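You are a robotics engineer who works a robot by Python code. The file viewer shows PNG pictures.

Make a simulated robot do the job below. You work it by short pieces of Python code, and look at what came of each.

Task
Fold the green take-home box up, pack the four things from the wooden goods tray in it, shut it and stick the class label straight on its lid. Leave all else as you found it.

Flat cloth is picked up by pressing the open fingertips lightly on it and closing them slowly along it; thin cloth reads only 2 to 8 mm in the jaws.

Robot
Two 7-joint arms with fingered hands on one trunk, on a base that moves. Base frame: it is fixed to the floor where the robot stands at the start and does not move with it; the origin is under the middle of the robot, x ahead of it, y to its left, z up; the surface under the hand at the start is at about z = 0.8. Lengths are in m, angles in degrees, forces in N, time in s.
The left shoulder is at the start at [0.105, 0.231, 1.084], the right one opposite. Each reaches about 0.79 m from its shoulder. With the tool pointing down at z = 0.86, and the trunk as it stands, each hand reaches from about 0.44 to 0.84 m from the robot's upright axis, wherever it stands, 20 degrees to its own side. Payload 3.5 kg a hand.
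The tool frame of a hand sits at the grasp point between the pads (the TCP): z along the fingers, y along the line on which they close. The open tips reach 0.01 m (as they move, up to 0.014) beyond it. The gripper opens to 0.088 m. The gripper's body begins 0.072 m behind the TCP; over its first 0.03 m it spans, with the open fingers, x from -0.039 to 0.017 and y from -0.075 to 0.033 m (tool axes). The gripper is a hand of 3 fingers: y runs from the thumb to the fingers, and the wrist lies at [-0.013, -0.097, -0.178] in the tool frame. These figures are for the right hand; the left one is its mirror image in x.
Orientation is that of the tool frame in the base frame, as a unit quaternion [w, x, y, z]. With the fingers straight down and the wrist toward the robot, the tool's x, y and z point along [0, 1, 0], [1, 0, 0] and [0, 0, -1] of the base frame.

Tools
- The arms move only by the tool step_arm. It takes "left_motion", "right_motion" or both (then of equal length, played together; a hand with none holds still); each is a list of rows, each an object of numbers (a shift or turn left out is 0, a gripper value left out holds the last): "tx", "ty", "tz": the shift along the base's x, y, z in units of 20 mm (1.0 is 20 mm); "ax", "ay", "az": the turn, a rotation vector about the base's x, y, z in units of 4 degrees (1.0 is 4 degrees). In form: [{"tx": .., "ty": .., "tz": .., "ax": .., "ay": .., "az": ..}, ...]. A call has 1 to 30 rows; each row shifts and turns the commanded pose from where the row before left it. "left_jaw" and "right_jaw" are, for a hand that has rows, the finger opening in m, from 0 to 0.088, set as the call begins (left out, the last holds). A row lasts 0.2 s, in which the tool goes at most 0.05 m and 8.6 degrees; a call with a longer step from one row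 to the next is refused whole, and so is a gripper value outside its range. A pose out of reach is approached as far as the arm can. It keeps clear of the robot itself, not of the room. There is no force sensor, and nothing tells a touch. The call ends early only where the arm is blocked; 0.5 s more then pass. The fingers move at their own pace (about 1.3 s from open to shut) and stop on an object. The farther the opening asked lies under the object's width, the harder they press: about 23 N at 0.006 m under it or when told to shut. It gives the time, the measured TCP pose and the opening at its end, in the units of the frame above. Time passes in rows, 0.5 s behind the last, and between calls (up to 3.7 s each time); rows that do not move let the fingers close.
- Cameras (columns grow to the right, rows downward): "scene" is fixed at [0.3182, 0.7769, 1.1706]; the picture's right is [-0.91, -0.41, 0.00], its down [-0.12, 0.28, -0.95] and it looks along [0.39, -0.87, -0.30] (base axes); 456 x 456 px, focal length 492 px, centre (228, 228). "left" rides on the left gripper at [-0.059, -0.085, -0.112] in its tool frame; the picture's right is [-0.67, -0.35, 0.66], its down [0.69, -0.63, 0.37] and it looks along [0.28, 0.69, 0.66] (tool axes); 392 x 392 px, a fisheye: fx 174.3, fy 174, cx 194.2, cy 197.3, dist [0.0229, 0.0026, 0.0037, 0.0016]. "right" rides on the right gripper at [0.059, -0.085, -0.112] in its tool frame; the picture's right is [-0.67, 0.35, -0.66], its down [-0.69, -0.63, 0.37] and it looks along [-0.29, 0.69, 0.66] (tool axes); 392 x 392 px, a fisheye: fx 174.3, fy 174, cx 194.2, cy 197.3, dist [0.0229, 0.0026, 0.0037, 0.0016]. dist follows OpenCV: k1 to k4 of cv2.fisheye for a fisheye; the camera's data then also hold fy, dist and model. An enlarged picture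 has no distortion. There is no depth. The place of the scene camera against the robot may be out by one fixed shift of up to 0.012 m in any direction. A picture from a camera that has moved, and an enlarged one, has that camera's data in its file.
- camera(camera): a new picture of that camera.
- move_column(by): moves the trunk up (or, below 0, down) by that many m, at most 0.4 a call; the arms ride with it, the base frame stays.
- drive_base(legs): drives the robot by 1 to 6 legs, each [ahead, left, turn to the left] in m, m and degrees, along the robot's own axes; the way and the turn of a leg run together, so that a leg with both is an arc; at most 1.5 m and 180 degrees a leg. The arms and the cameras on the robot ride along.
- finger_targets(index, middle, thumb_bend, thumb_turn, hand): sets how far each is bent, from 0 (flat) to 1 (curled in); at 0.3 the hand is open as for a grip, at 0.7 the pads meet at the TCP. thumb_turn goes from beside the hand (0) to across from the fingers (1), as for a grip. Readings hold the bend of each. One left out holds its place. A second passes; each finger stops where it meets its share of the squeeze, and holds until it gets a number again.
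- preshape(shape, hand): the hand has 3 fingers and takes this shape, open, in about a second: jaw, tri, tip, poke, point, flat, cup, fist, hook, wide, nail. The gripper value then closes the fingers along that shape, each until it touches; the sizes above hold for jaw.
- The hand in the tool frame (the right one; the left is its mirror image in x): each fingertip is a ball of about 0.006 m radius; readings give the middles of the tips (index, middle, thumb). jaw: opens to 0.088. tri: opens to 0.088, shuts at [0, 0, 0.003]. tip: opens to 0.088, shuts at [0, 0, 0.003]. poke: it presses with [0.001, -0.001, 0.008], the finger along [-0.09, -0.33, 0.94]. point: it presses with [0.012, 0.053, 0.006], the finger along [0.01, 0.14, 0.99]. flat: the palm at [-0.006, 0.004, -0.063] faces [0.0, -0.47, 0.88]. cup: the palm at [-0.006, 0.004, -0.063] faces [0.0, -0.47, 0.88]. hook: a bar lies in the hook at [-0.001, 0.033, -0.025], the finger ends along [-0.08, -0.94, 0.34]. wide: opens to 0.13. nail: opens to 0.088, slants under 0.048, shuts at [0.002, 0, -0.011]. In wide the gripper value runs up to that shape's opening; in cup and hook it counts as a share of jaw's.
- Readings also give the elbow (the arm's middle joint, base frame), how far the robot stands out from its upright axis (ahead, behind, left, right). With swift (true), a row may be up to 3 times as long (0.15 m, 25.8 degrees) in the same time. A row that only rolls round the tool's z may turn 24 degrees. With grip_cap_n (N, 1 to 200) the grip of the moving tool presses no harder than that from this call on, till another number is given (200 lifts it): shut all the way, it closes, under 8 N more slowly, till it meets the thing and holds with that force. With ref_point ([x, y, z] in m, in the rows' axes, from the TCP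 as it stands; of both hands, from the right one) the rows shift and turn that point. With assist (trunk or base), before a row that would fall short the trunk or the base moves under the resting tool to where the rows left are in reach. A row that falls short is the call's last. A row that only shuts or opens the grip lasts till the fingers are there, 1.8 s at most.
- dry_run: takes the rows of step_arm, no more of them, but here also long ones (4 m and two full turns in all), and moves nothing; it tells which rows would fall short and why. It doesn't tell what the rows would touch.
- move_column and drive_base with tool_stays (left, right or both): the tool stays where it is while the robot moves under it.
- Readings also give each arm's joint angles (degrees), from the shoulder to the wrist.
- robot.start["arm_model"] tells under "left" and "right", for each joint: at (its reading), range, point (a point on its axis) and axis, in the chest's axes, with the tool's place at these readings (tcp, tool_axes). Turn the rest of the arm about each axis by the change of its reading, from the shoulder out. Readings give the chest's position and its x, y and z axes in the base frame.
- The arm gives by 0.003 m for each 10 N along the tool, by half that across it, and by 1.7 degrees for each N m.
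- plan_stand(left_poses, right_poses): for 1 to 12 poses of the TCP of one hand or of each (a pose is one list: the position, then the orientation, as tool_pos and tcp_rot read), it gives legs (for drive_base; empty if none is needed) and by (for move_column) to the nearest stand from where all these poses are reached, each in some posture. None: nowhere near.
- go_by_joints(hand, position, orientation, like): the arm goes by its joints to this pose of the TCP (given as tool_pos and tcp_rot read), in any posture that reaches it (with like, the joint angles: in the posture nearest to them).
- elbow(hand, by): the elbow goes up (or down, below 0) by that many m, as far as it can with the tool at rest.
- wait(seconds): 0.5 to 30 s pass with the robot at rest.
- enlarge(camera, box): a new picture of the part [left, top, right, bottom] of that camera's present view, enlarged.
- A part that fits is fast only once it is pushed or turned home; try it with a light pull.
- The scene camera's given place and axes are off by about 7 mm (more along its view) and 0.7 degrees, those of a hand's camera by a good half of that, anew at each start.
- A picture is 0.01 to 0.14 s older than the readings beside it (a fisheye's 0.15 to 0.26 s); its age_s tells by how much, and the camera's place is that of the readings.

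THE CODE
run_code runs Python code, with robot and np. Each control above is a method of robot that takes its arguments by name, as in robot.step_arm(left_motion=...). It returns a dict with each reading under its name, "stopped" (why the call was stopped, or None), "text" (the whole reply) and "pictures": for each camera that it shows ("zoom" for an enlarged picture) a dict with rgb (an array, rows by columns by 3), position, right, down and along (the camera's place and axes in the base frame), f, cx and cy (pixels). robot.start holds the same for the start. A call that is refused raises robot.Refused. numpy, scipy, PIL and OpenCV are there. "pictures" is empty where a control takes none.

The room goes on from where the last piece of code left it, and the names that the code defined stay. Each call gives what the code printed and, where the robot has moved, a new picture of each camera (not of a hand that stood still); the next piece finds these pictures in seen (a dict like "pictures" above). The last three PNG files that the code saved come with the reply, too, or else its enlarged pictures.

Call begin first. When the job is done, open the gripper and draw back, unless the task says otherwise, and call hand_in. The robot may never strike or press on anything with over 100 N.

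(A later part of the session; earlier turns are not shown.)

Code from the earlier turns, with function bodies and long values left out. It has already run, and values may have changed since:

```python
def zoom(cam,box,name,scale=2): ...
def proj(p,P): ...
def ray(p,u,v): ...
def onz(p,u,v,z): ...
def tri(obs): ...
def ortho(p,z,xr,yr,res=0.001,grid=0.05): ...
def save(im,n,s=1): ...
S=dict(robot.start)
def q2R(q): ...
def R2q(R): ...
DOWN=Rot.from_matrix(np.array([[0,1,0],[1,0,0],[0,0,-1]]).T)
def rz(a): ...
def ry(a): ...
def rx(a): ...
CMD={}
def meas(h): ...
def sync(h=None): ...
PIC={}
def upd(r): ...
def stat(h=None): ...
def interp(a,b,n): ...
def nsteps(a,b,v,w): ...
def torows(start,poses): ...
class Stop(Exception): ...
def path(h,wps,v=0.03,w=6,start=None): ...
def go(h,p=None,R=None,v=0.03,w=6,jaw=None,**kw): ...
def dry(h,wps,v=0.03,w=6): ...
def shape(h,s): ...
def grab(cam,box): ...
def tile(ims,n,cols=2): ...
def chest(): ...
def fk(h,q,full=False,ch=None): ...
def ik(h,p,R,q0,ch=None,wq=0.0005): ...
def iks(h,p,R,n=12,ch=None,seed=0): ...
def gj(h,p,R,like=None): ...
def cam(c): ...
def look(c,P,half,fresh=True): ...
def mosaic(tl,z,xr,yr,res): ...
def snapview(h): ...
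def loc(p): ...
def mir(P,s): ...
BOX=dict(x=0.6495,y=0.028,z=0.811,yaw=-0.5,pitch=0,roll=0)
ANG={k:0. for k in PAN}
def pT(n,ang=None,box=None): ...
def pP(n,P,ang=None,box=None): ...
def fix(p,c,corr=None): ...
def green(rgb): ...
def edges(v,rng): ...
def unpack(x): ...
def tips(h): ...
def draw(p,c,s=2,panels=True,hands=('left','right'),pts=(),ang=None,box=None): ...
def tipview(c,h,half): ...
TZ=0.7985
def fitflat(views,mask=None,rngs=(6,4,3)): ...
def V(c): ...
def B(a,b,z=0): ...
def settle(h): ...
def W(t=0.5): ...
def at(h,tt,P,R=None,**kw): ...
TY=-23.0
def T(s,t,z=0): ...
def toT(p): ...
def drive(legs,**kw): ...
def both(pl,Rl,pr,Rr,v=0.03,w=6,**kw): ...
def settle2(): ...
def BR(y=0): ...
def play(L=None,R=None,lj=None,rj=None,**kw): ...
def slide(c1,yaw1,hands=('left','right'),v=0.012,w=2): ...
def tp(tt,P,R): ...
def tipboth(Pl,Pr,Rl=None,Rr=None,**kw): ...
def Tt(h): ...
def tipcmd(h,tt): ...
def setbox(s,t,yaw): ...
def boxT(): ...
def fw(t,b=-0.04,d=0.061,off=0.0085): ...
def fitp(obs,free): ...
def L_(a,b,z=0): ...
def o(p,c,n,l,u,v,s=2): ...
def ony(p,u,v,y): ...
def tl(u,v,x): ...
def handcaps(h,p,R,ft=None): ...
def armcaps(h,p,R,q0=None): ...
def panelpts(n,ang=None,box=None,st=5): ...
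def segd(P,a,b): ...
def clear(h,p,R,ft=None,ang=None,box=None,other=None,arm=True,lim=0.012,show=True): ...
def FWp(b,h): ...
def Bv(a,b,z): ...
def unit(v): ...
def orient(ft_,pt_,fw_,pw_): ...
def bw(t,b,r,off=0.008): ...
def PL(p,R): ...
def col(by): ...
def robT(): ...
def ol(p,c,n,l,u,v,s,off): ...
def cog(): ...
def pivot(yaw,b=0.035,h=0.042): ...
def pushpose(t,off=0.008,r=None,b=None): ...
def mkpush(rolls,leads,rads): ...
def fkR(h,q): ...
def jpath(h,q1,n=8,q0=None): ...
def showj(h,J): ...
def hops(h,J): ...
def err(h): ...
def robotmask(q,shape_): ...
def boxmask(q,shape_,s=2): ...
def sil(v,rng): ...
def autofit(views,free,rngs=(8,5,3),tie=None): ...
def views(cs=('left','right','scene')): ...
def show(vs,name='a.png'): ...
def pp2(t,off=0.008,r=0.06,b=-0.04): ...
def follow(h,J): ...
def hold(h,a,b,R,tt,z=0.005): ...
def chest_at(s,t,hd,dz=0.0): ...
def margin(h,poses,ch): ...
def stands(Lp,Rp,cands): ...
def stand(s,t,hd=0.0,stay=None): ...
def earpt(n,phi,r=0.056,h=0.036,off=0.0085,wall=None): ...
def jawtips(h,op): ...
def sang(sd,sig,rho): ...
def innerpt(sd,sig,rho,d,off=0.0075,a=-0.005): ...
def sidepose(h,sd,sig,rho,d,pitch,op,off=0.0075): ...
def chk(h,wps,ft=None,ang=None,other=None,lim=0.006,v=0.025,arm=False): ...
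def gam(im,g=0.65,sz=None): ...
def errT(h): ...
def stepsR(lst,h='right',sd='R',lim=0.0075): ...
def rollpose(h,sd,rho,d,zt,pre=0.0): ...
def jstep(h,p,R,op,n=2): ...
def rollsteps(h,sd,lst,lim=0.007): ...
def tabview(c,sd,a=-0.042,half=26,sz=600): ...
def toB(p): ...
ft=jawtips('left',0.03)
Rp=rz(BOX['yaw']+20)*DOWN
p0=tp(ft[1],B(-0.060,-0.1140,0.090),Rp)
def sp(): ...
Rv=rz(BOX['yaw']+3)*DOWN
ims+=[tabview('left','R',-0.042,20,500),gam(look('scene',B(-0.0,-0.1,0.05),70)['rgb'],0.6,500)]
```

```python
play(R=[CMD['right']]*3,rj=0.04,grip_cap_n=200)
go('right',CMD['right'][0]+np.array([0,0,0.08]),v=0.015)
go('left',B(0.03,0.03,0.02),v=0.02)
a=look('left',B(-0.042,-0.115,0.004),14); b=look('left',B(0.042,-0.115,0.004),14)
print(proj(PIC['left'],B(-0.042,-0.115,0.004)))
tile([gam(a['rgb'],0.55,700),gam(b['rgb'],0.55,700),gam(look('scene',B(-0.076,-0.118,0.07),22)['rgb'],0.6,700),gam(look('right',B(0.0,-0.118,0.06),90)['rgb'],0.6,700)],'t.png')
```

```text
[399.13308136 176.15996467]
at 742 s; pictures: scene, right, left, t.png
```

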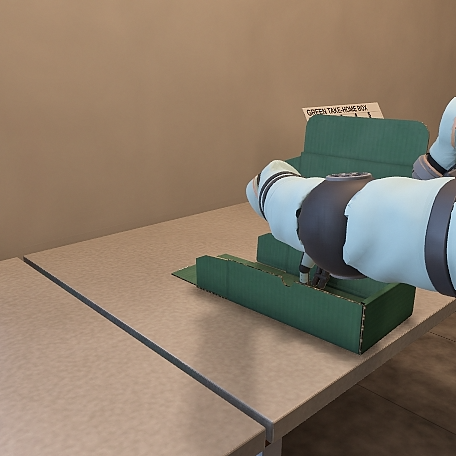

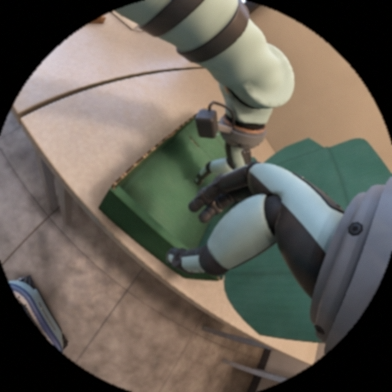

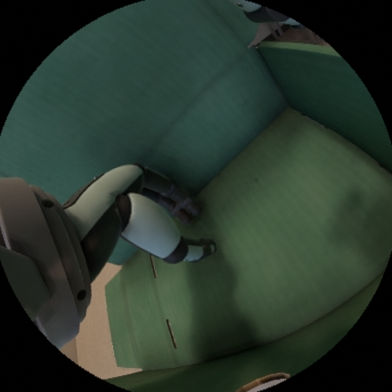

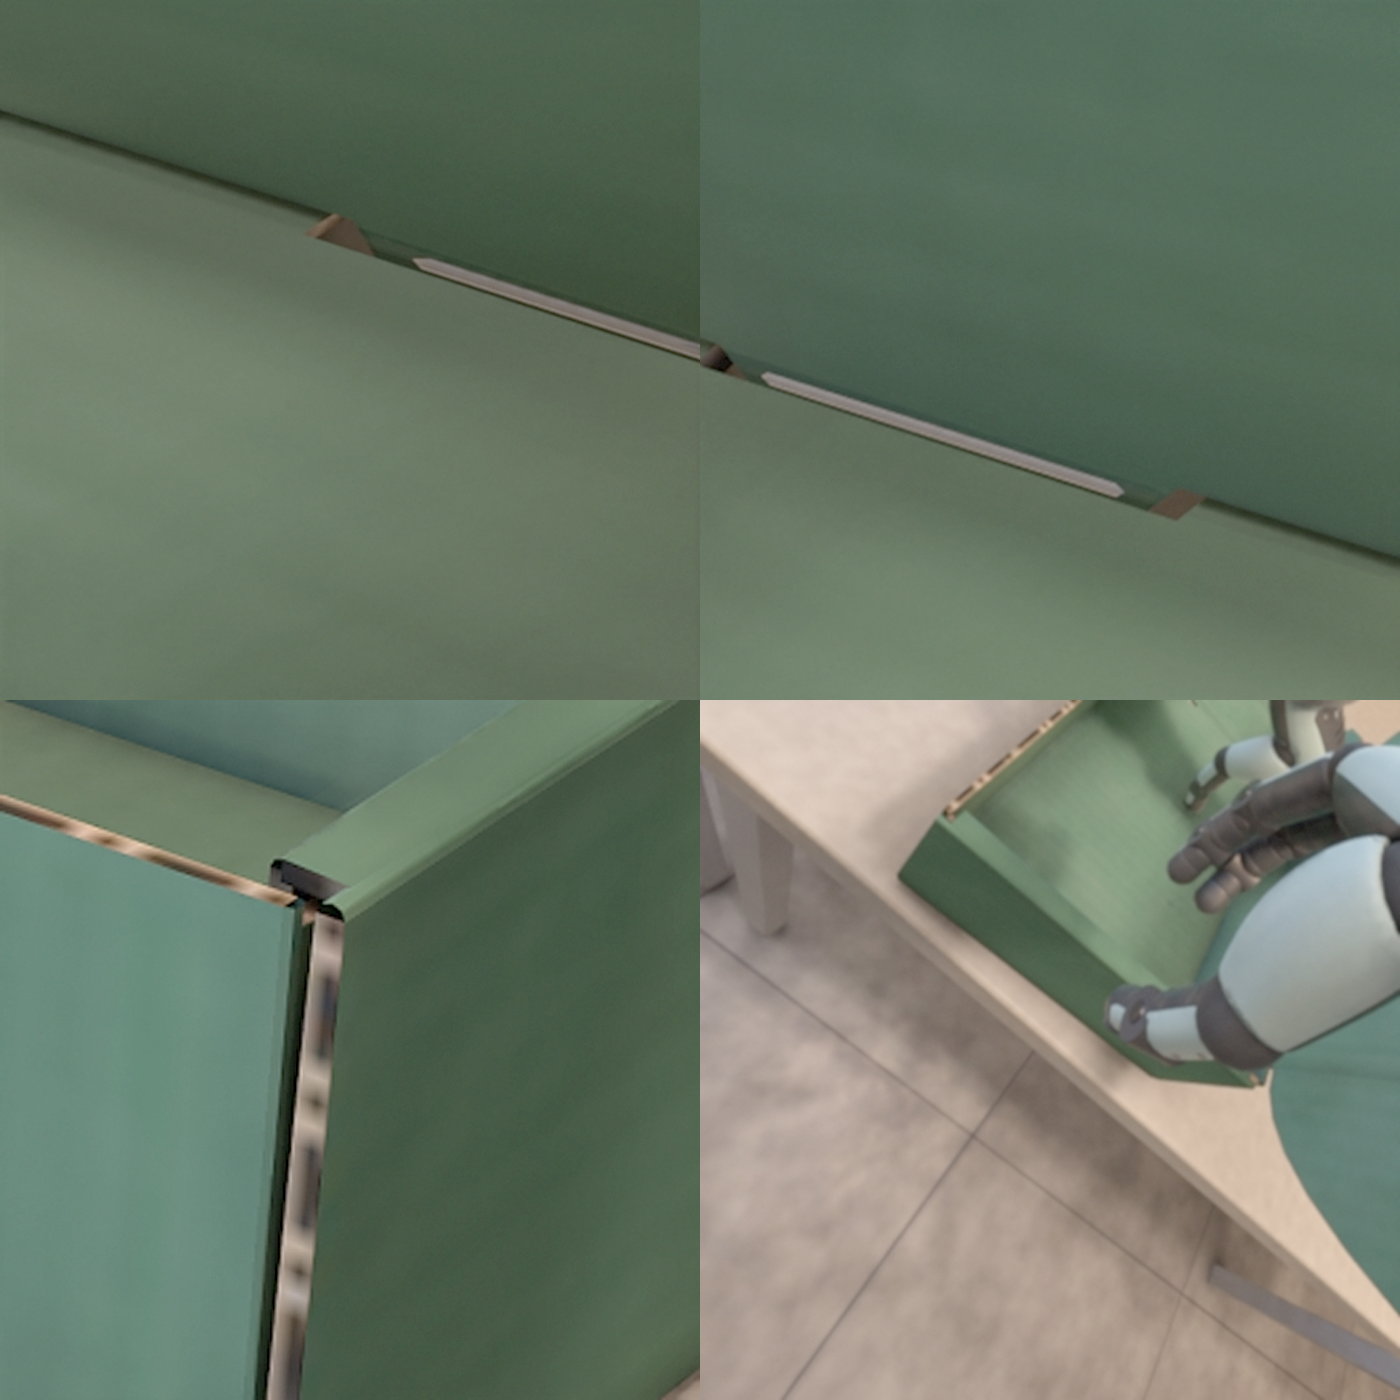

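```python
go('left',B(0.0,0.03,0.14),v=0.02)
ANG.update(sideR=90,spineR=75,innerR=105,feR=90,beR=90)
```

```text
at 743 s; pictures: scene, left
```

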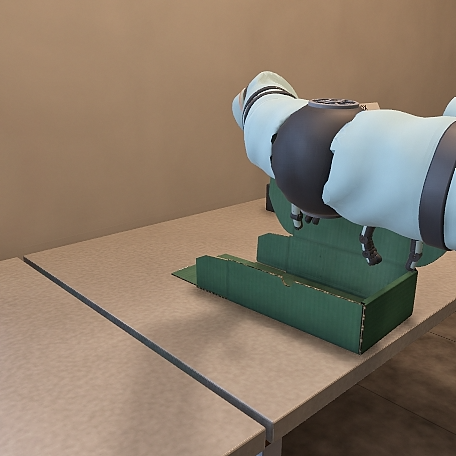

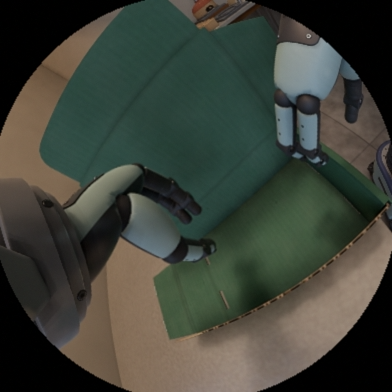

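```python
def gposes(c0,y0,c1,y1,grips,n=4):
    out={h:[] for h in grips}
    for f in np.linspace(0,1,n+1):
        c=T(*(np.array(c0)*(1-f)+np.array(c1)*f)); y=TY+y0*(1-f)+y1*f
        for h,(a,b,z,dy) in grips.items():
            out[h].append((np.array([c[0],c[1],TZ])+rz(y).apply([a,b,z]),rz(y+dy)*DOWN))
    return out
G=gposes((0.412,0.238),-87.4,(0.43,0.17),0,{'left':(-0.08,0.07,0.052,0),'right':(-0.03,-0.118,0.052,90)})
stands(G['left'],G['right'],[(-0.278,0.312,-23.8),(-0.25,0.2,0),(-0.2,0.2,0),(-0.25,0.25,-10),(-0.2,0.25,-10),(-0.2,0.15,0),(-0.15,0.2,0)])
G=gposes((0.43,0.17),0,(0.41,0.2),90,{'left':(-0.08,0.09,0.052,0),'right':(-0.08,-0.08,0.052,0)})
stands(G['left'],G['right'],[(-0.278,0.12,23.8),(-0.25,0.05,23.8),(-0.2,0.0,23.8),(-0.2,-0.05,23.8),(-0.2,-0.1,35),(-0.25,0.1,0),(-0.2,0.0,0),(-0.2,0.0,10)])
```

```text
(-0.278, 0.312, -23.8) L (19, (0, 4)) R (-74, (4, 4))
(-0.25, 0.2, 0) L (-109, (4, 4)) R (40, (4, 4))
(-0.2, 0.2, 0) L (12, (0, 4)) R (40, (0, 6))
(-0.25, 0.25, -10) L (-124, (4, 4)) R (-8, (4, 4))
(-0.2, 0.25, -10) L (30, (4, 6)) R (39, (4, 5))
(-0.2, 0.15, 0) L (11, (0, 4)) R (38, (0, 2))
(-0.15, 0.2, 0) L (28, (4, 6)) R (27, (1, 4))
(-0.278, 0.12, 23.8) L (-67, (4, 4)) R (-4, (4, 4))
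(-0.25, 0.05, 23.8) L (-24, (4, 4)) R (14, (4, 4))
(-0.2, 0.0, 23.8) L (-33, (3, 6)) R (31, (0, 7))
(-0.2, -0.05, 23.8) L (-25, (4, 2)) R (28, (0, 6))
(-0.2, -0.1, 35) L (1, (4, 7)) R (18, (0, 6))
(-0.25, 0.1, 0) L (-12, (4, 5)) R (-54, (4, 4))
(-0.2, 0.0, 0) L (1, (2, 7)) R (-42, (4, 4))
(-0.2, 0.0, 10) L (1, (3, 7)) R (-11, (4, 4))
at 743 s; pictures: none, as the robot has not moved
```

```python
def Wp(b,h): return B(-0.0795,b,h)
RL=BR(0); RR=BR(90)
pl=Wp(0.07,0.125); pr=B(-0.035,-0.118,0.125)
print(dry('left',[(pl,RL)])['text'][:60]); 
clear('right',pr,RR,lim=0.03)
both(pl,RL,pr,RR,lj=0.035,rj=0.04)
stand(-0.2,0.25,-10,stay='both'); stat()
clear('right',*CMD['right'],lim=0.03); clear('left',*CMD['left'],lim=0.03)
Vs=views(); autofit(Vs,['x','y','yaw','front','back','lid'])
tile([draw(v,c,s=600/v['rgb'].shape[0]) for v,c in zip([PIC[c] for c in ('left','right','scene')],('left','right','scene'))],'t.png')
```

```text
every row is in reach
left fingertips at the last pose, as now bent (base frame): [[0.556, 0.092, 0.92], [0.569, 0.087, 0.921], [0.575, 0.129, 0.922]]
every row is in reach
left fingertips at the last pose, as n
right ik 0.00 [120, 13, -90, 72, 94, -69, 86] []
None [-0.1349, 0.3947, -43.1]
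robot T (array([-0.278,  0.311]), -20.1)
left pos [0.5705 0.1082 0.9255] err mm [0. 0. 0.] rot err [0. 0. 0.] open 0.0339 jaw q [97.1, 42.5, -61.7, 19.6, 144.8, -97.0, -42.0]
right pos [0.3757 0.1347 0.9258] err mm [0. 0. 0.] rot err [0. 0. 0.] open 0.0394 jaw q [121.9, 18.6, -92.5, 78.3, 94.0, -69.6, 91.8]
right ik 0.00 [121, 19, -93, 78, 94, -69, 91] []
left ik 0.09 [99, 39, -65, 11, 148, -99, -45] []
fit {'x': 0.4773, 'y': 0.0594, 'yaw': -110.1, 'front': 87.9, 'back': 83.9, 'lid': 0.1} [0.4161 0.2412] med 0.73 {'base': 89, 'front': 65, 'back': 14, 'lid': 5, 'tuck': 27, 'feL': 23, 'beL': 8, 'sideL': 17, 'spineL': 2, 'innerL': 38, 'dustL': 13, 'feR': 8, 'beR': 15, 'sideR': 61, 'spineR': 7, 'innerR': 1, 'dustR': 12}
at 746 s; pictures: scene, right, left, t.png
```

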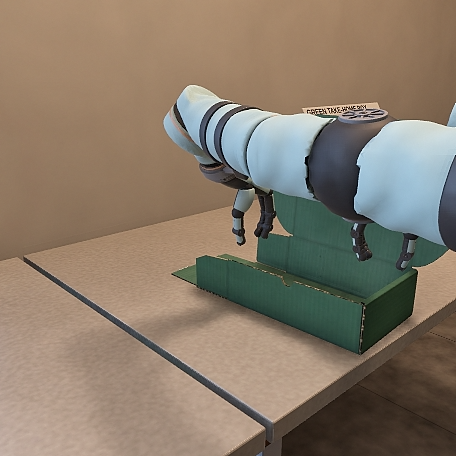

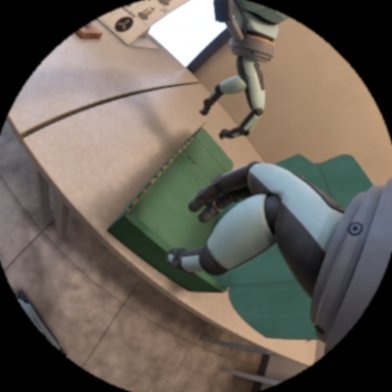

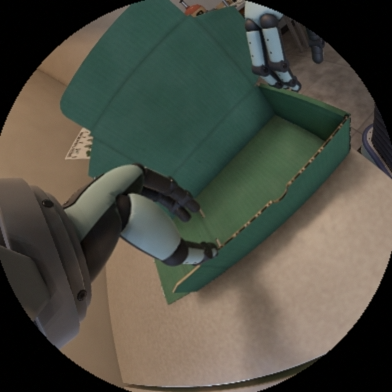

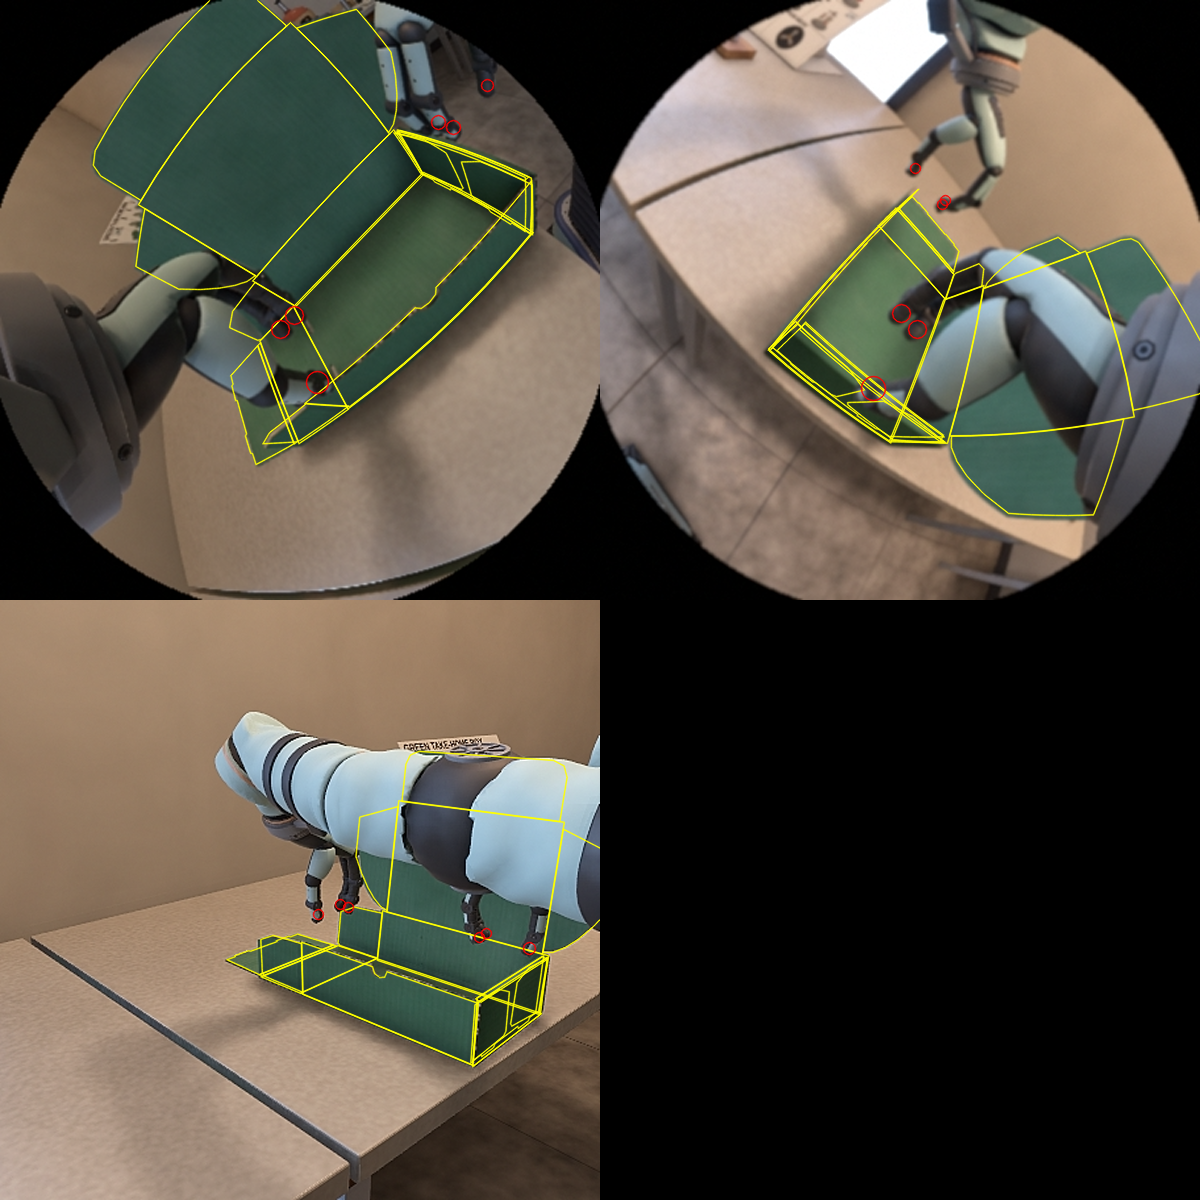

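```python
def stand2(s,t,hd,stay=None):
    x_,y_,h_=S['robot x, y, heading']; d=rz(-h_).apply(T(s,t)-[x_,y_,0]); dh=TY+hd-h_
    legs=[[float(d[0]),float(d[1]),0]]+([[0,0,float(dh)]] if abs(dh)>0.7 else [])
    drive(legs,**({'tool_stays':stay} if stay else {})); print('robot T',robT())
stand2(-0.2,0.25,-10,'both'); stat()
pl=FWp(0.07,0.05); pr=B(-0.035,-0.118,0.052)
both(pl+np.array([0,0,0.05]),BR(0),pr+np.array([0,0,0.05]),BR(90)); settle2() 
both(pl,None,pr,None,v=0.012); print(errT('left'),errT('right'))
play(L=[CMD['left']]*5,R=[CMD['right']]*5,lj=0,rj=0); stat()
```

```text
None [-0.0833, 0.3122, -33.1]
robot T (array([-0.199,  0.255]), -10.1)
left pos [0.5683 0.1079 0.9242] err mm [0. 0. 0.] rot err [0. 0. 0.] open 0.0339 jaw q [90.9, 52.9, -61.5, 58.6, 140.3, -86.7, -30.2]
right pos [0.3749 0.1347 0.9262] err mm [0. 0. 0.] rot err [0. 0. 0.] open 0.0394 jaw q [128.5, 26.8, -97.0, 102.6, 93.8, -77.5, 120.9]
[1.3 0.1 0.3] [-0.2  2.   2.8]
left pos [0.5718 0.1105 0.8504] err mm [ 1.2 -0.4  0.5] rot err [-0.1  0.1 -0.2] open 0.0002 jaw q [83.6, 49.3, -60.1, 55.7, 135.9, -81.6, -37.1]
right pos [0.3793 0.1347 0.8532] err mm [0.9 1.9 2.7] rot err [-0.4 -0.3  0.3] open 0.0024 jaw q [120.9, 21.8, -101.3, 100.8, 82.6, -75.4, 125.6]
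at 757 s; pictures: scene, right, left
```

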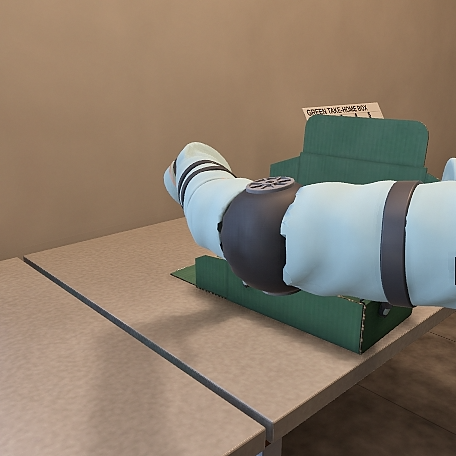

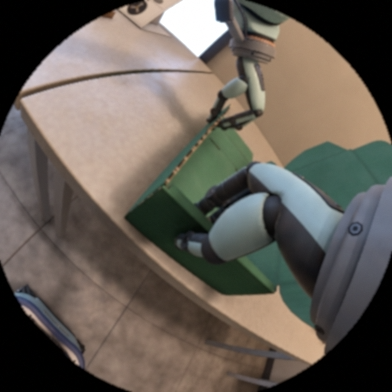

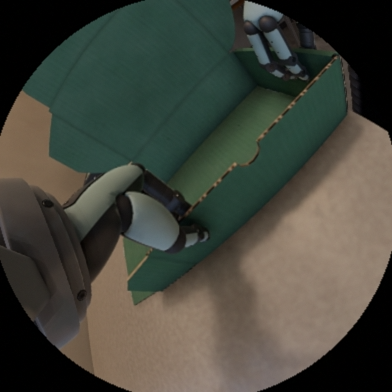

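```python
print(np.round([toB(t) for t in tips('right')],4),S['right_fingertips'])
play(R=[CMD['right']]*2,rj=0.0,grip_cap_n=18); print(S['right_opening'],S['right_fingertips'])
tile([gam(look('left',B(-0.035,-0.118,0.05),35)['rgb'],0.6,600),gam(look('right',B(-0.035,-0.118,0.05),50)['rgb'],0.6,600)],'t.png')
def slideP(c1,yaw1,hands=('left','right'),v=0.012,w=3):
    c0=np.array([BOX['x'],BOX['y'],0]); c1=np.array([c1[0],c1[1],0]); dy=yaw1-BOX['yaw']
    n=int(np.ceil(max(np.linalg.norm(c1-c0)/v,abs(dy)/w,1))); P={}
    for h in hands:
        p,R=CMD[h]; P[h]=[(c0+(c1-c0)*f+rz(dy*f).apply(p-c0),rz(dy*f)*R) for f in np.arange(1,n+1)/n]
    return P
P=slideP(T(0.43,0.17),TY,w=10)
r=robot.dry_run(left_motion=torows(CMD['left'],P['left']),right_motion=torows(CMD['right'],P['right'])); print(r['text'])
```

```text
[[-0.042  -0.113   0.0519]
 [-0.0255 -0.1121  0.0519]
 [-0.0356 -0.1296  0.053 ]] [[0.0049, 0.0049, 0.0028], [-0.0116, 0.0057, 0.0029], [-0.0014, -0.0118, 0.0016]]
0.0017 [[0.0049, 0.0049, 0.0028], [-0.0116, 0.0057, 0.0029], [-0.0014, -0.0118, 0.0016]]
every row is in reach
left fingertips at the last pose, as now bent (base frame): [[0.417, 0.079, 0.849], [0.423, 0.094, 0.85], [0.41, 0.087, 0.85]]
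right fingertips at the last pose, as now bent (base frame): [[0.38, -0.1, 0.848], [0.396, -0.105, 0.848], [0.379, -0.117, 0.849]]
at 757 s; pictures: scene, t.png
```

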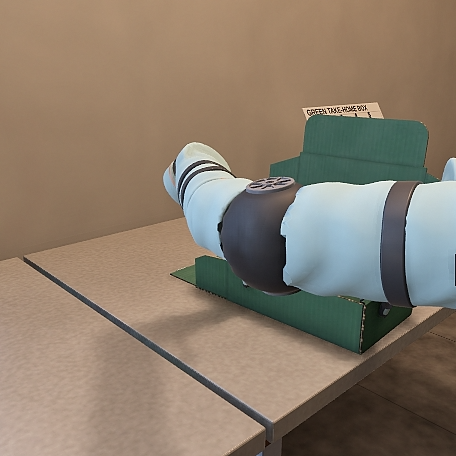

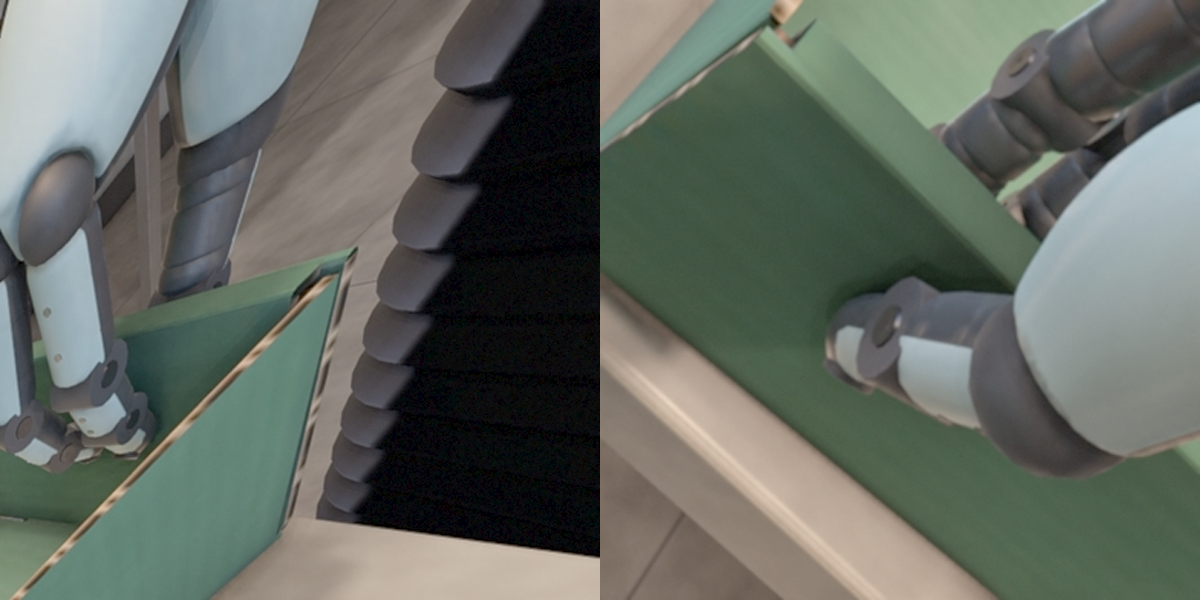

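```python
c1=T(0.425,0.2); slide(c1,BOX['yaw']+42,w=2.5); print(errT('left'),errT('right'))
slide(T(0.43,0.17),TY,w=2.5); print(errT('left'),errT('right')); stat()
Vs=views(); autofit(Vs,['x','y','yaw','front','back','lid'])
tile([draw(PIC[c],c,s=600/PIC[c]['rgb'].shape[0]) for c in ('left','right','scene')],'t.png')
```

```text
[2.  0.2 2. ] [-1.   1.1  0.1]
[ 0.7 -1.2  0.5] [-0.8 -1.3 -0.3]
left pos [0.4158 0.0829 0.8504] err mm [ 0.1 -1.4  0.5] rot err [-0.  -0.2 -0. ] open 0.0002 jaw q [98.2, 49.9, -84.8, 112.7, 81.5, -98.8, 131.1]
right pos [ 0.3827 -0.1074  0.8502] err mm [-1.2 -0.9 -0.3] rot err [0.  0.1 0.3] open 0.0018 jaw q [92.7, 41.4, -74.2, 56.5, 149.5, -84.8, -49.2]
fit {'x': 0.4624, 'y': -0.0143, 'yaw': -22.6, 'front': 84.4, 'back': 84.6, 'lid': 1.0} [0.4312 0.1675] med 1.22 {'base': 66, 'front': 57, 'back': 8, 'lid': 2, 'tuck': 6, 'feL': 18, 'beL': 13, 'sideL': 16, 'innerL': 22, 'dustL': 18, 'feR': 8, 'beR': 13, 'sideR': 32, 'spineR': 2, 'innerR': 3, 'dustR': 1}
at 765 s; pictures: scene, right, left, t.png
```

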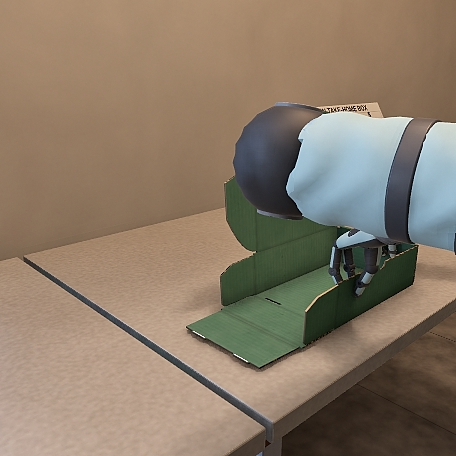

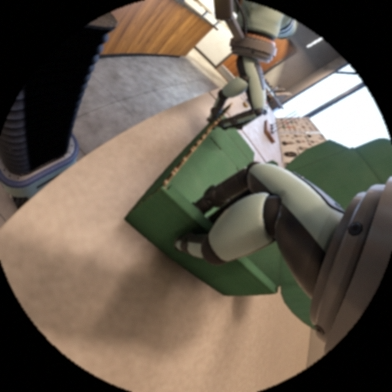

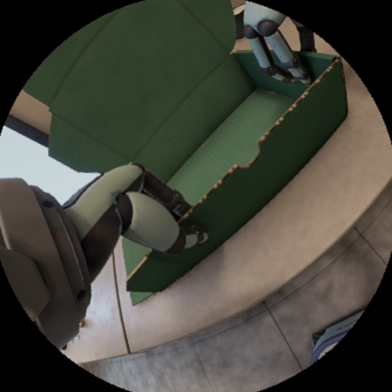

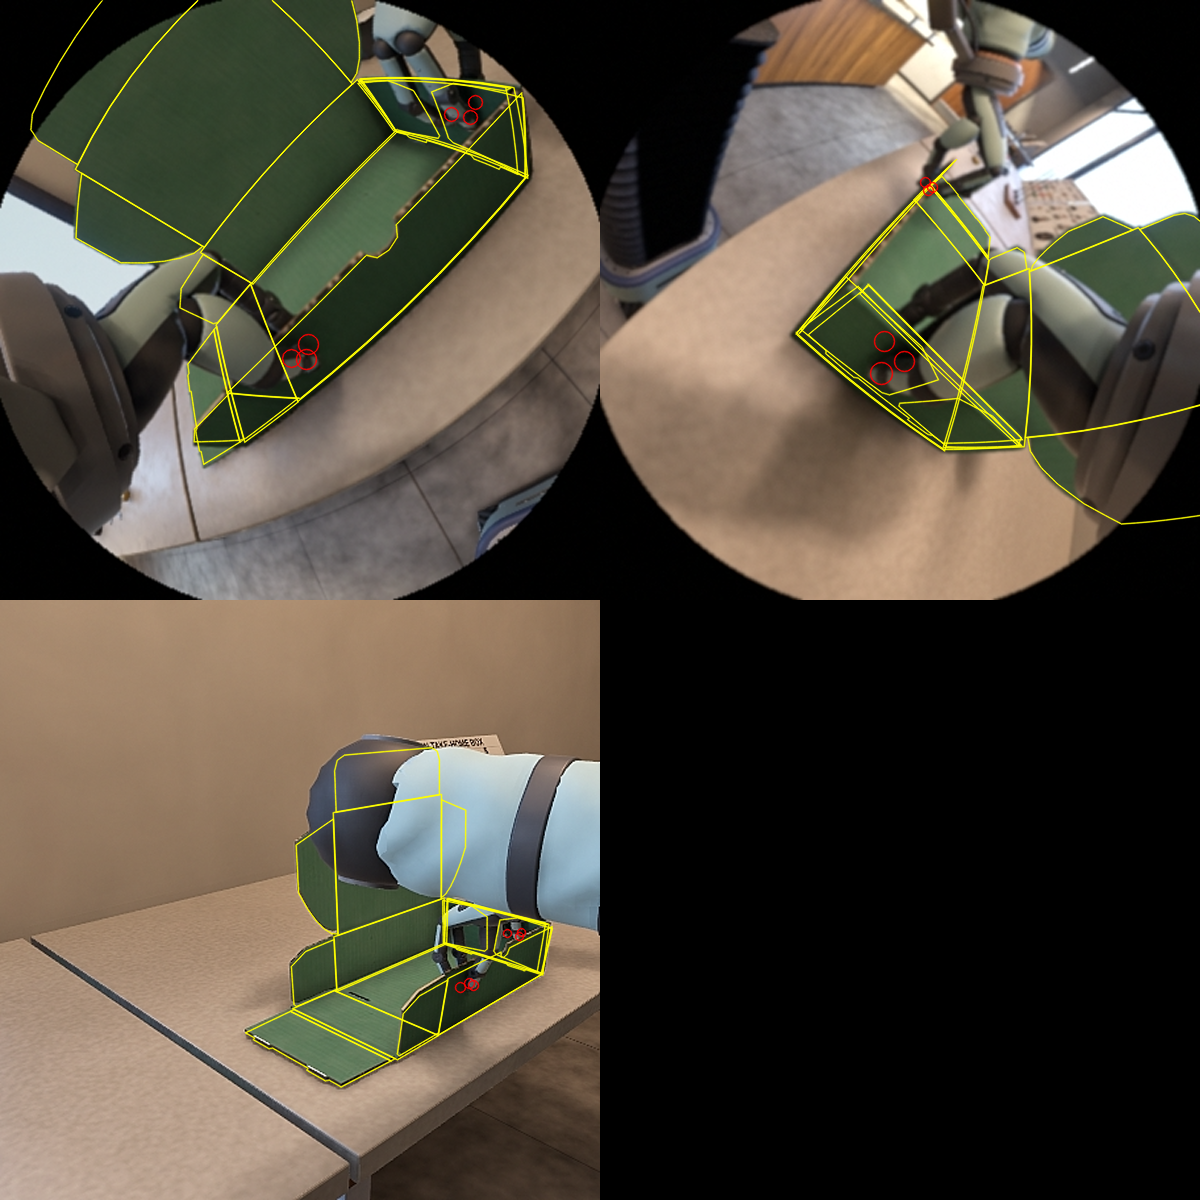

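```python
def gposes2(c0,y0,c1,y1,grips,n=4):
    out={h:[] for h in grips}
    for f in np.linspace(0,1,n+1):
        c=T(*(np.array(c0)*(1-f)+np.array(c1)*f)); y=TY+y0*(1-f)+y1*f
        for h,(a,b,z,d0,d1) in grips.items():
            out[h].append((np.array([c[0],c[1],TZ])+rz(y).apply([a,b,z]),rz(y+d0+(d1-d0)*f)*DOWN))
    return out
G=gposes2((0.43,0.17),0,(0.40,0.17),90,{'left':(-0.082,0.07,0.052,0,-20),'right':(-0.082,-0.08,0.052,0,-10)},n=3)
stands(G['left'],G['right'],[(-0.25,0.05,23.8),(-0.22,0.0,23.8),(-0.2,0.0,23.8),(-0.22,-0.05,23.8),(-0.2,-0.05,30),(-0.2,-0.1,35),(-0.22,0.0,15)])
```

```text
(-0.25, 0.05, 23.8) L (-19, (3, 4)) R (44, (0, 6))
(-0.22, 0.0, 23.8) L (6, (3, 7)) R (36, (0, 7))
(-0.2, 0.0, 23.8) L (1, (3, 7)) R (27, (0, 6))
(-0.22, -0.05, 23.8) L (2, (3, 7)) R (27, (0, 6))
(-0.2, -0.05, 30) L (7, (3, 7)) R (24, (0, 7))
(-0.2, -0.1, 35) L (15, (3, 2)) R (20, (0, 7))
(-0.22, 0.0, 15) L (1, (3, 7)) R (32, (3, 4))
at 765 s; pictures: none, as the robot has not moved
```

```python
play(R=[CMD['right']]*4,rj=0.04,grip_cap_n=200)
go('right',CMD['right'][0]+np.array([0,0,0.055]),v=0.015)
pr=FWp(-0.072,0.05)
go('right',pr+np.array([0,0,0.058]),BR(60),v=0.02); 
print(errT('left'),errT('right'))
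play(L=[CMD['left']]*4,lj=0.035); go('left',CMD['left'][0]+np.array([0,0,0.055]),v=0.015)
stand2(-0.22,0.15,5,'both')
go('right',None,BR(0))
stand2(-0.22,0.02,20,'both'); stat()
Vs=views(); autofit(Vs,['x','y','yaw','front','back','lid'])
tile([draw(PIC[c],c,s=600/PIC[c]['rgb'].shape[0]) for c in ('left','right','scene')],'t.png')
```

```text
[ 1.  -1.4  0.4] [-1.8 -0.9  1.3]
None [-0.1456, 0.2178, -17.9]
robot T (array([-0.219,  0.144]), 5.1)
None [-0.1949, 0.1106, -3.0]
robot T (array([-0.223,  0.026]), 20.0)
left pos [0.417  0.084  0.9062] err mm [0. 0. 0.] rot err [0. 0. 0.] open 0.035 jaw q [99.0, 41.4, -73.6, 90.4, 84.2, -78.8, 79.2]
right pos [ 0.3564 -0.0474  0.909 ] err mm [0. 0. 0.] rot err [0. 0. 0.] open 0.04 jaw q [114.3, 56.8, -96.1, 112.4, 92.0, -92.6, 132.7]
fit {'x': 0.4608, 'y': -0.0164, 'yaw': -22.6, 'front': 90.9, 'back': 85.5, 'lid': -1.3} [0.4306 0.1649] med 0.83 {'base': 73, 'front': 84, 'lid': 7, 'tuck': 55, 'feL': 19, 'beL': 13, 'sideL': 22, 'innerL': 36, 'dustL': 24, 'feR': 7, 'beR': 3, 'sideR': 18, 'spineR': 9, 'innerR': 6, 'dustR': 17}
at 788 s; pictures: scene, right, left, t.png
```

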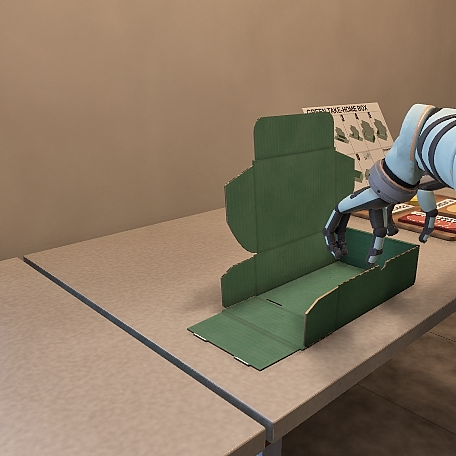

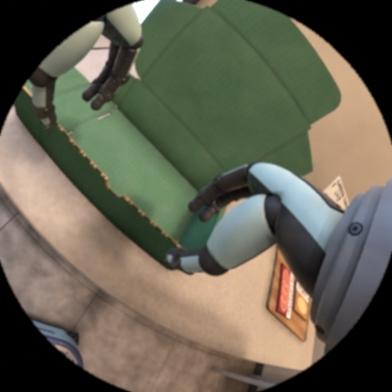

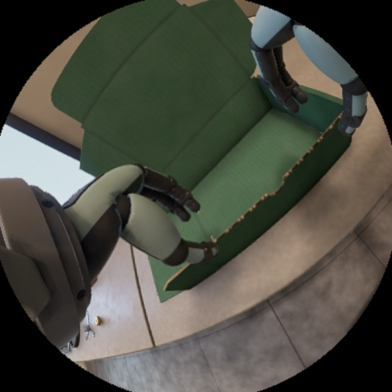

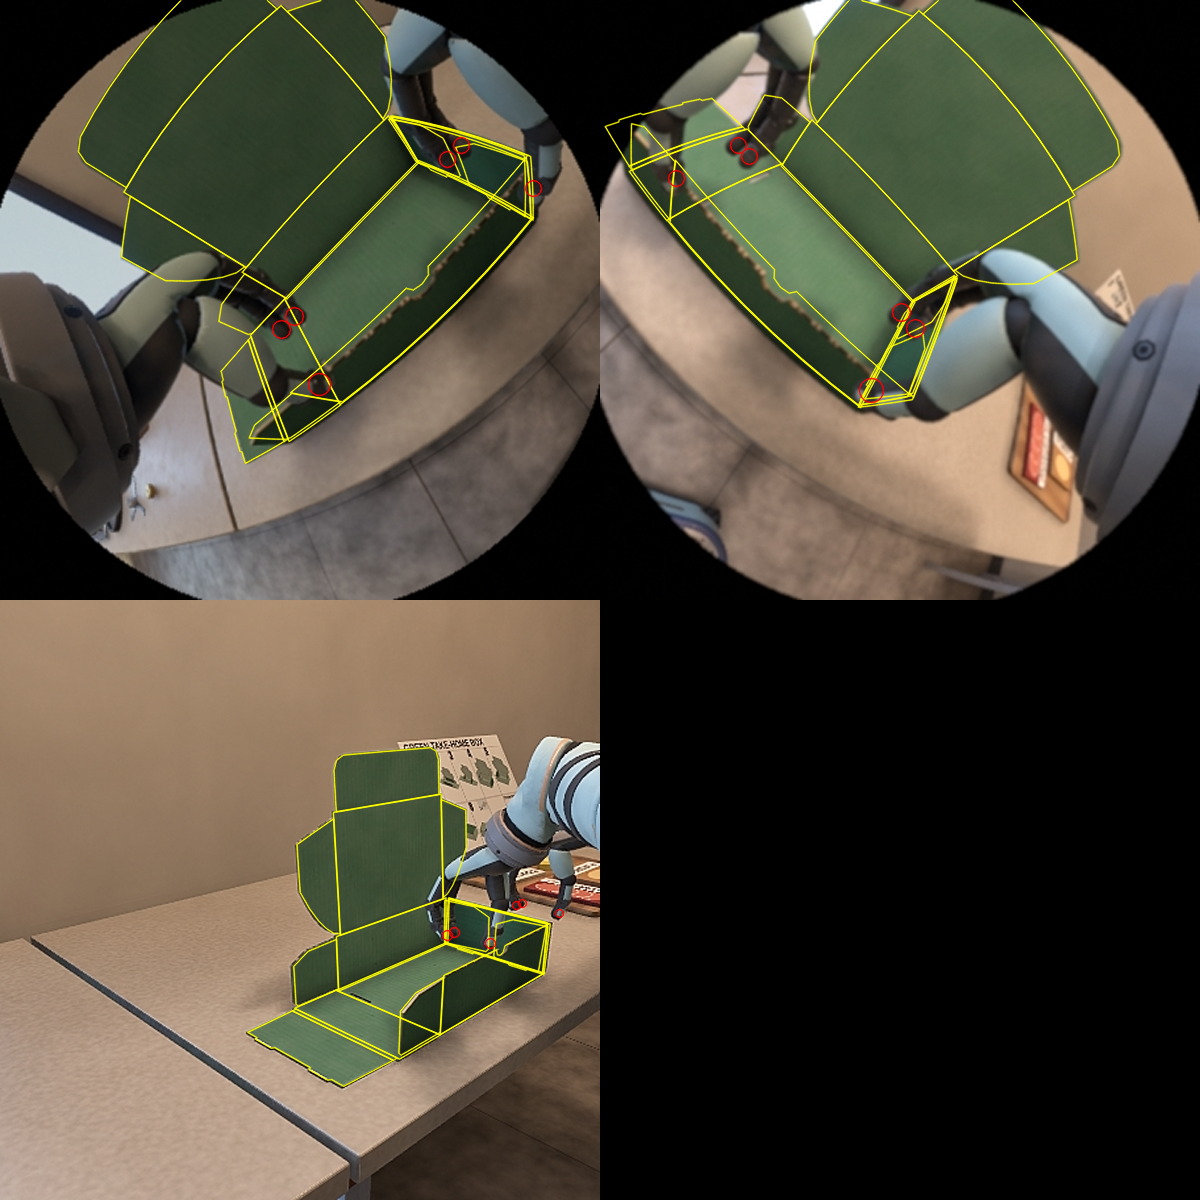

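```python
pl=FWp(0.09,0.05); pr=FWp(-0.082,0.05)
both(pl+np.array([0,0,0.05]),BR(0),pr+np.array([0,0,0.05]),BR(0),lj=0.03,rj=0.03); settle2()
both(pl,None,pr,None,v=0.012); print(errT('left'),errT('right'))
play(L=[CMD['left']]*5,R=[CMD['right']]*5,lj=0,rj=0); stat()
for y in (55,65,75):
    P=slideP(T(0.41,0.17),TY+y,w=10)
    r=robot.dry_run(left_motion=torows(CMD['left'],P['left']),right_motion=torows(CMD['right'],P['right'])); print(y,r['text'][:400])
```

```text
[-1.8 -0.9 -1. ] [2.2 1.3 2.1]
left pos [0.422  0.0967 0.8491] err mm [-1.6  0.2 -0.8] rot err [-0.5 -0.2  0.5] open 0.0001 jaw q [92.1, 41.1, -74.8, 90.1, 75.3, -73.1, 79.0]
right pos [ 0.3598 -0.0616  0.8517] err mm [2.1 0.8 1.8] rot err [-0.1 -0.1  0.1] open 0.0015 jaw q [107.2, 55.3, -98.1, 111.2, 82.9, -89.6, 134.4]
55 every row is in reach
left fingertips at the last pose, as now bent (base frame): [[0.334, 0.029, 0.845], [0.328, 0.04, 0.846], [0.323, 0.028, 0.846]]
right fingertips at the last pose, as now bent (base frame): [[0.421, -0.107, 0.849], [0.428, -0.117, 0.849], [0.416, -0.116, 0.849]]
65 every row is in reach
left fingertips at the last pose, as now bent (base frame): [[0.33, 0.01, 0.845], [0.322, 0.019, 0.846], [0.32, 0.007, 0.846]]
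right fingertips at the last pose, as now bent (base frame): [[0.439, -0.11, 0.849], [0.448, -0.118, 0.849], [0.436, -0.12, 0.849]]
75 every row is in reach
left fingertips at the last pose, as now bent (base frame): [[0.329, -0.01, 0.845], [0.32, -0.002, 0.846], [0.32, -0.014, 0.846]]
right fingertips at the last pose, as now bent (base frame): [[0.458, -0.109, 0.849], [0.468, -0.116, 0.849], [0.456, -0.119, 0.849]]
at 793 s; pictures: scene, right, left
```

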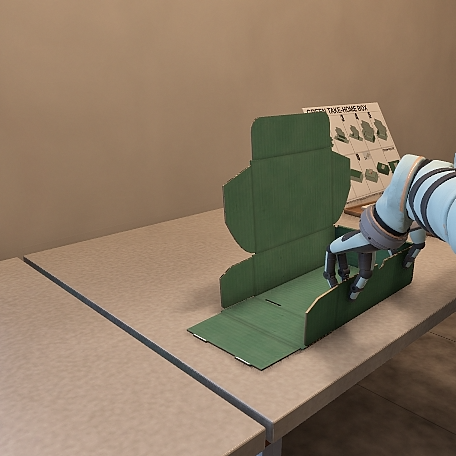

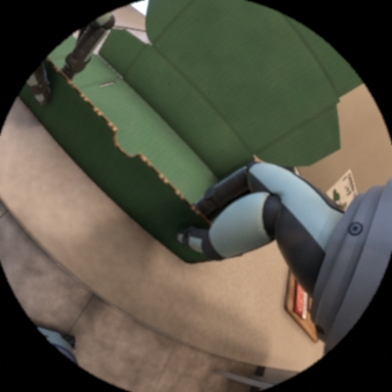

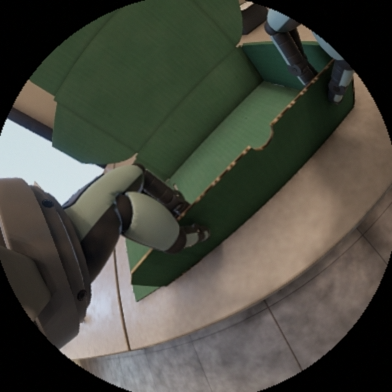

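```python
slide(T(0.42,0.17),TY+40,w=2.5); print(errT('left'),errT('right')); clear('left',*CMD['left'],lim=0.03)
slide(T(0.41,0.17),TY+72,w=2.5); print(errT('left'),errT('right')); clear('left',*CMD['left'],lim=0.03); stat()
P=slideP(T(0.399,0.17),TY+90,w=2.5); P['left']=[(p,CMD['left'][1]) for p,R in P['left']]
r=robot.dry_run(left_motion=torows(CMD['left'],P['left']),right_motion=torows(CMD['right'],P['right'])); print(r['text'][:200])
if 'every row is in reach' in r['text']:
    play(L=P['left'],R=P['right']); setbox(0.399,0.17,TY+90); stat()
Vs=views(); autofit(Vs,['x','y','yaw','front','back','lid'])
tile([draw(PIC[c],c,s=600/PIC[c]['rgb'].shape[0]) for c in ('left','right','scene')],'t.png')
```

```text
[-1.6 -0.1 -1.8] [0.4 0.4 0.8]
left ik 0.00 [102, 27, -84, 92, 91, -111, 146] [(-5, 'idx2', 'front'), (-4, 'mid2', 'front'), (-1, 'th2', 'front'), (12, 'mid2', 'feL'), (14, 'idx1', 'front'), (15, 'th1', 'front'), (18, 'mid1', 'front'), (22, 'th2', 'feL'), (24, 'mid1', 'feL')]
[ 0.5 -0.5 -1.5] [-0.3 -0.8  0.9]
left ik 0.00 [122, 5, -105, 67, 126, -110, 171] [(-6, 'idx2', 'front'), (-4, 'mid2', 'front'), (-1, 'th2', 'front'), (11, 'mid2', 'feL'), (12, 'idx1', 'front'), (15, 'th1', 'front'), (19, 'mid1', 'front'), (22, 'th2', 'feL'), (24, 'mid1', 'feL')]
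left pos [ 0.3252 -0.0039  0.8484] err mm [ 0.2 -0.6 -1.5] rot err [-0.1 -0.5  0.5] open 0.0001 jaw q [122.1, 5.6, -103.9, 68.1, 125.8, -111.0, 173.4]
right pos [ 0.4542 -0.1168  0.8508] err mm [-0.6 -0.7  0.9] rot err [ 0.5 -0.7 -0.1] open 0.0003 jaw q [90.5, 59.5, -78.7, 74.0, 123.4, -52.5, -12.1]
left hand would fall short: row 6, 7, 8 (row 6: the arm would meet the robot's body; short by 0.004 m and 0.0 degrees; another posture of the arm reaches the last pose; with assist the robot looks for
fit {'x': 0.4453, 'y': -0.0041, 'yaw': 49.0, 'front': 88.3, 'back': 85.9, 'lid': -2.1} [0.4115 0.1702] med 0.76 {'base': 80, 'front': 59, 'back': 34, 'lid': 3, 'tuck': 34, 'feL': 13, 'beL': 12, 'sideL': 17, 'innerL': 16, 'dustL': 10, 'beR': 12, 'sideR': 17, 'spineR': 5, 'innerR': 6, 'dustR': 26}
at 800 s; pictures: scene, right, left, t.png
```

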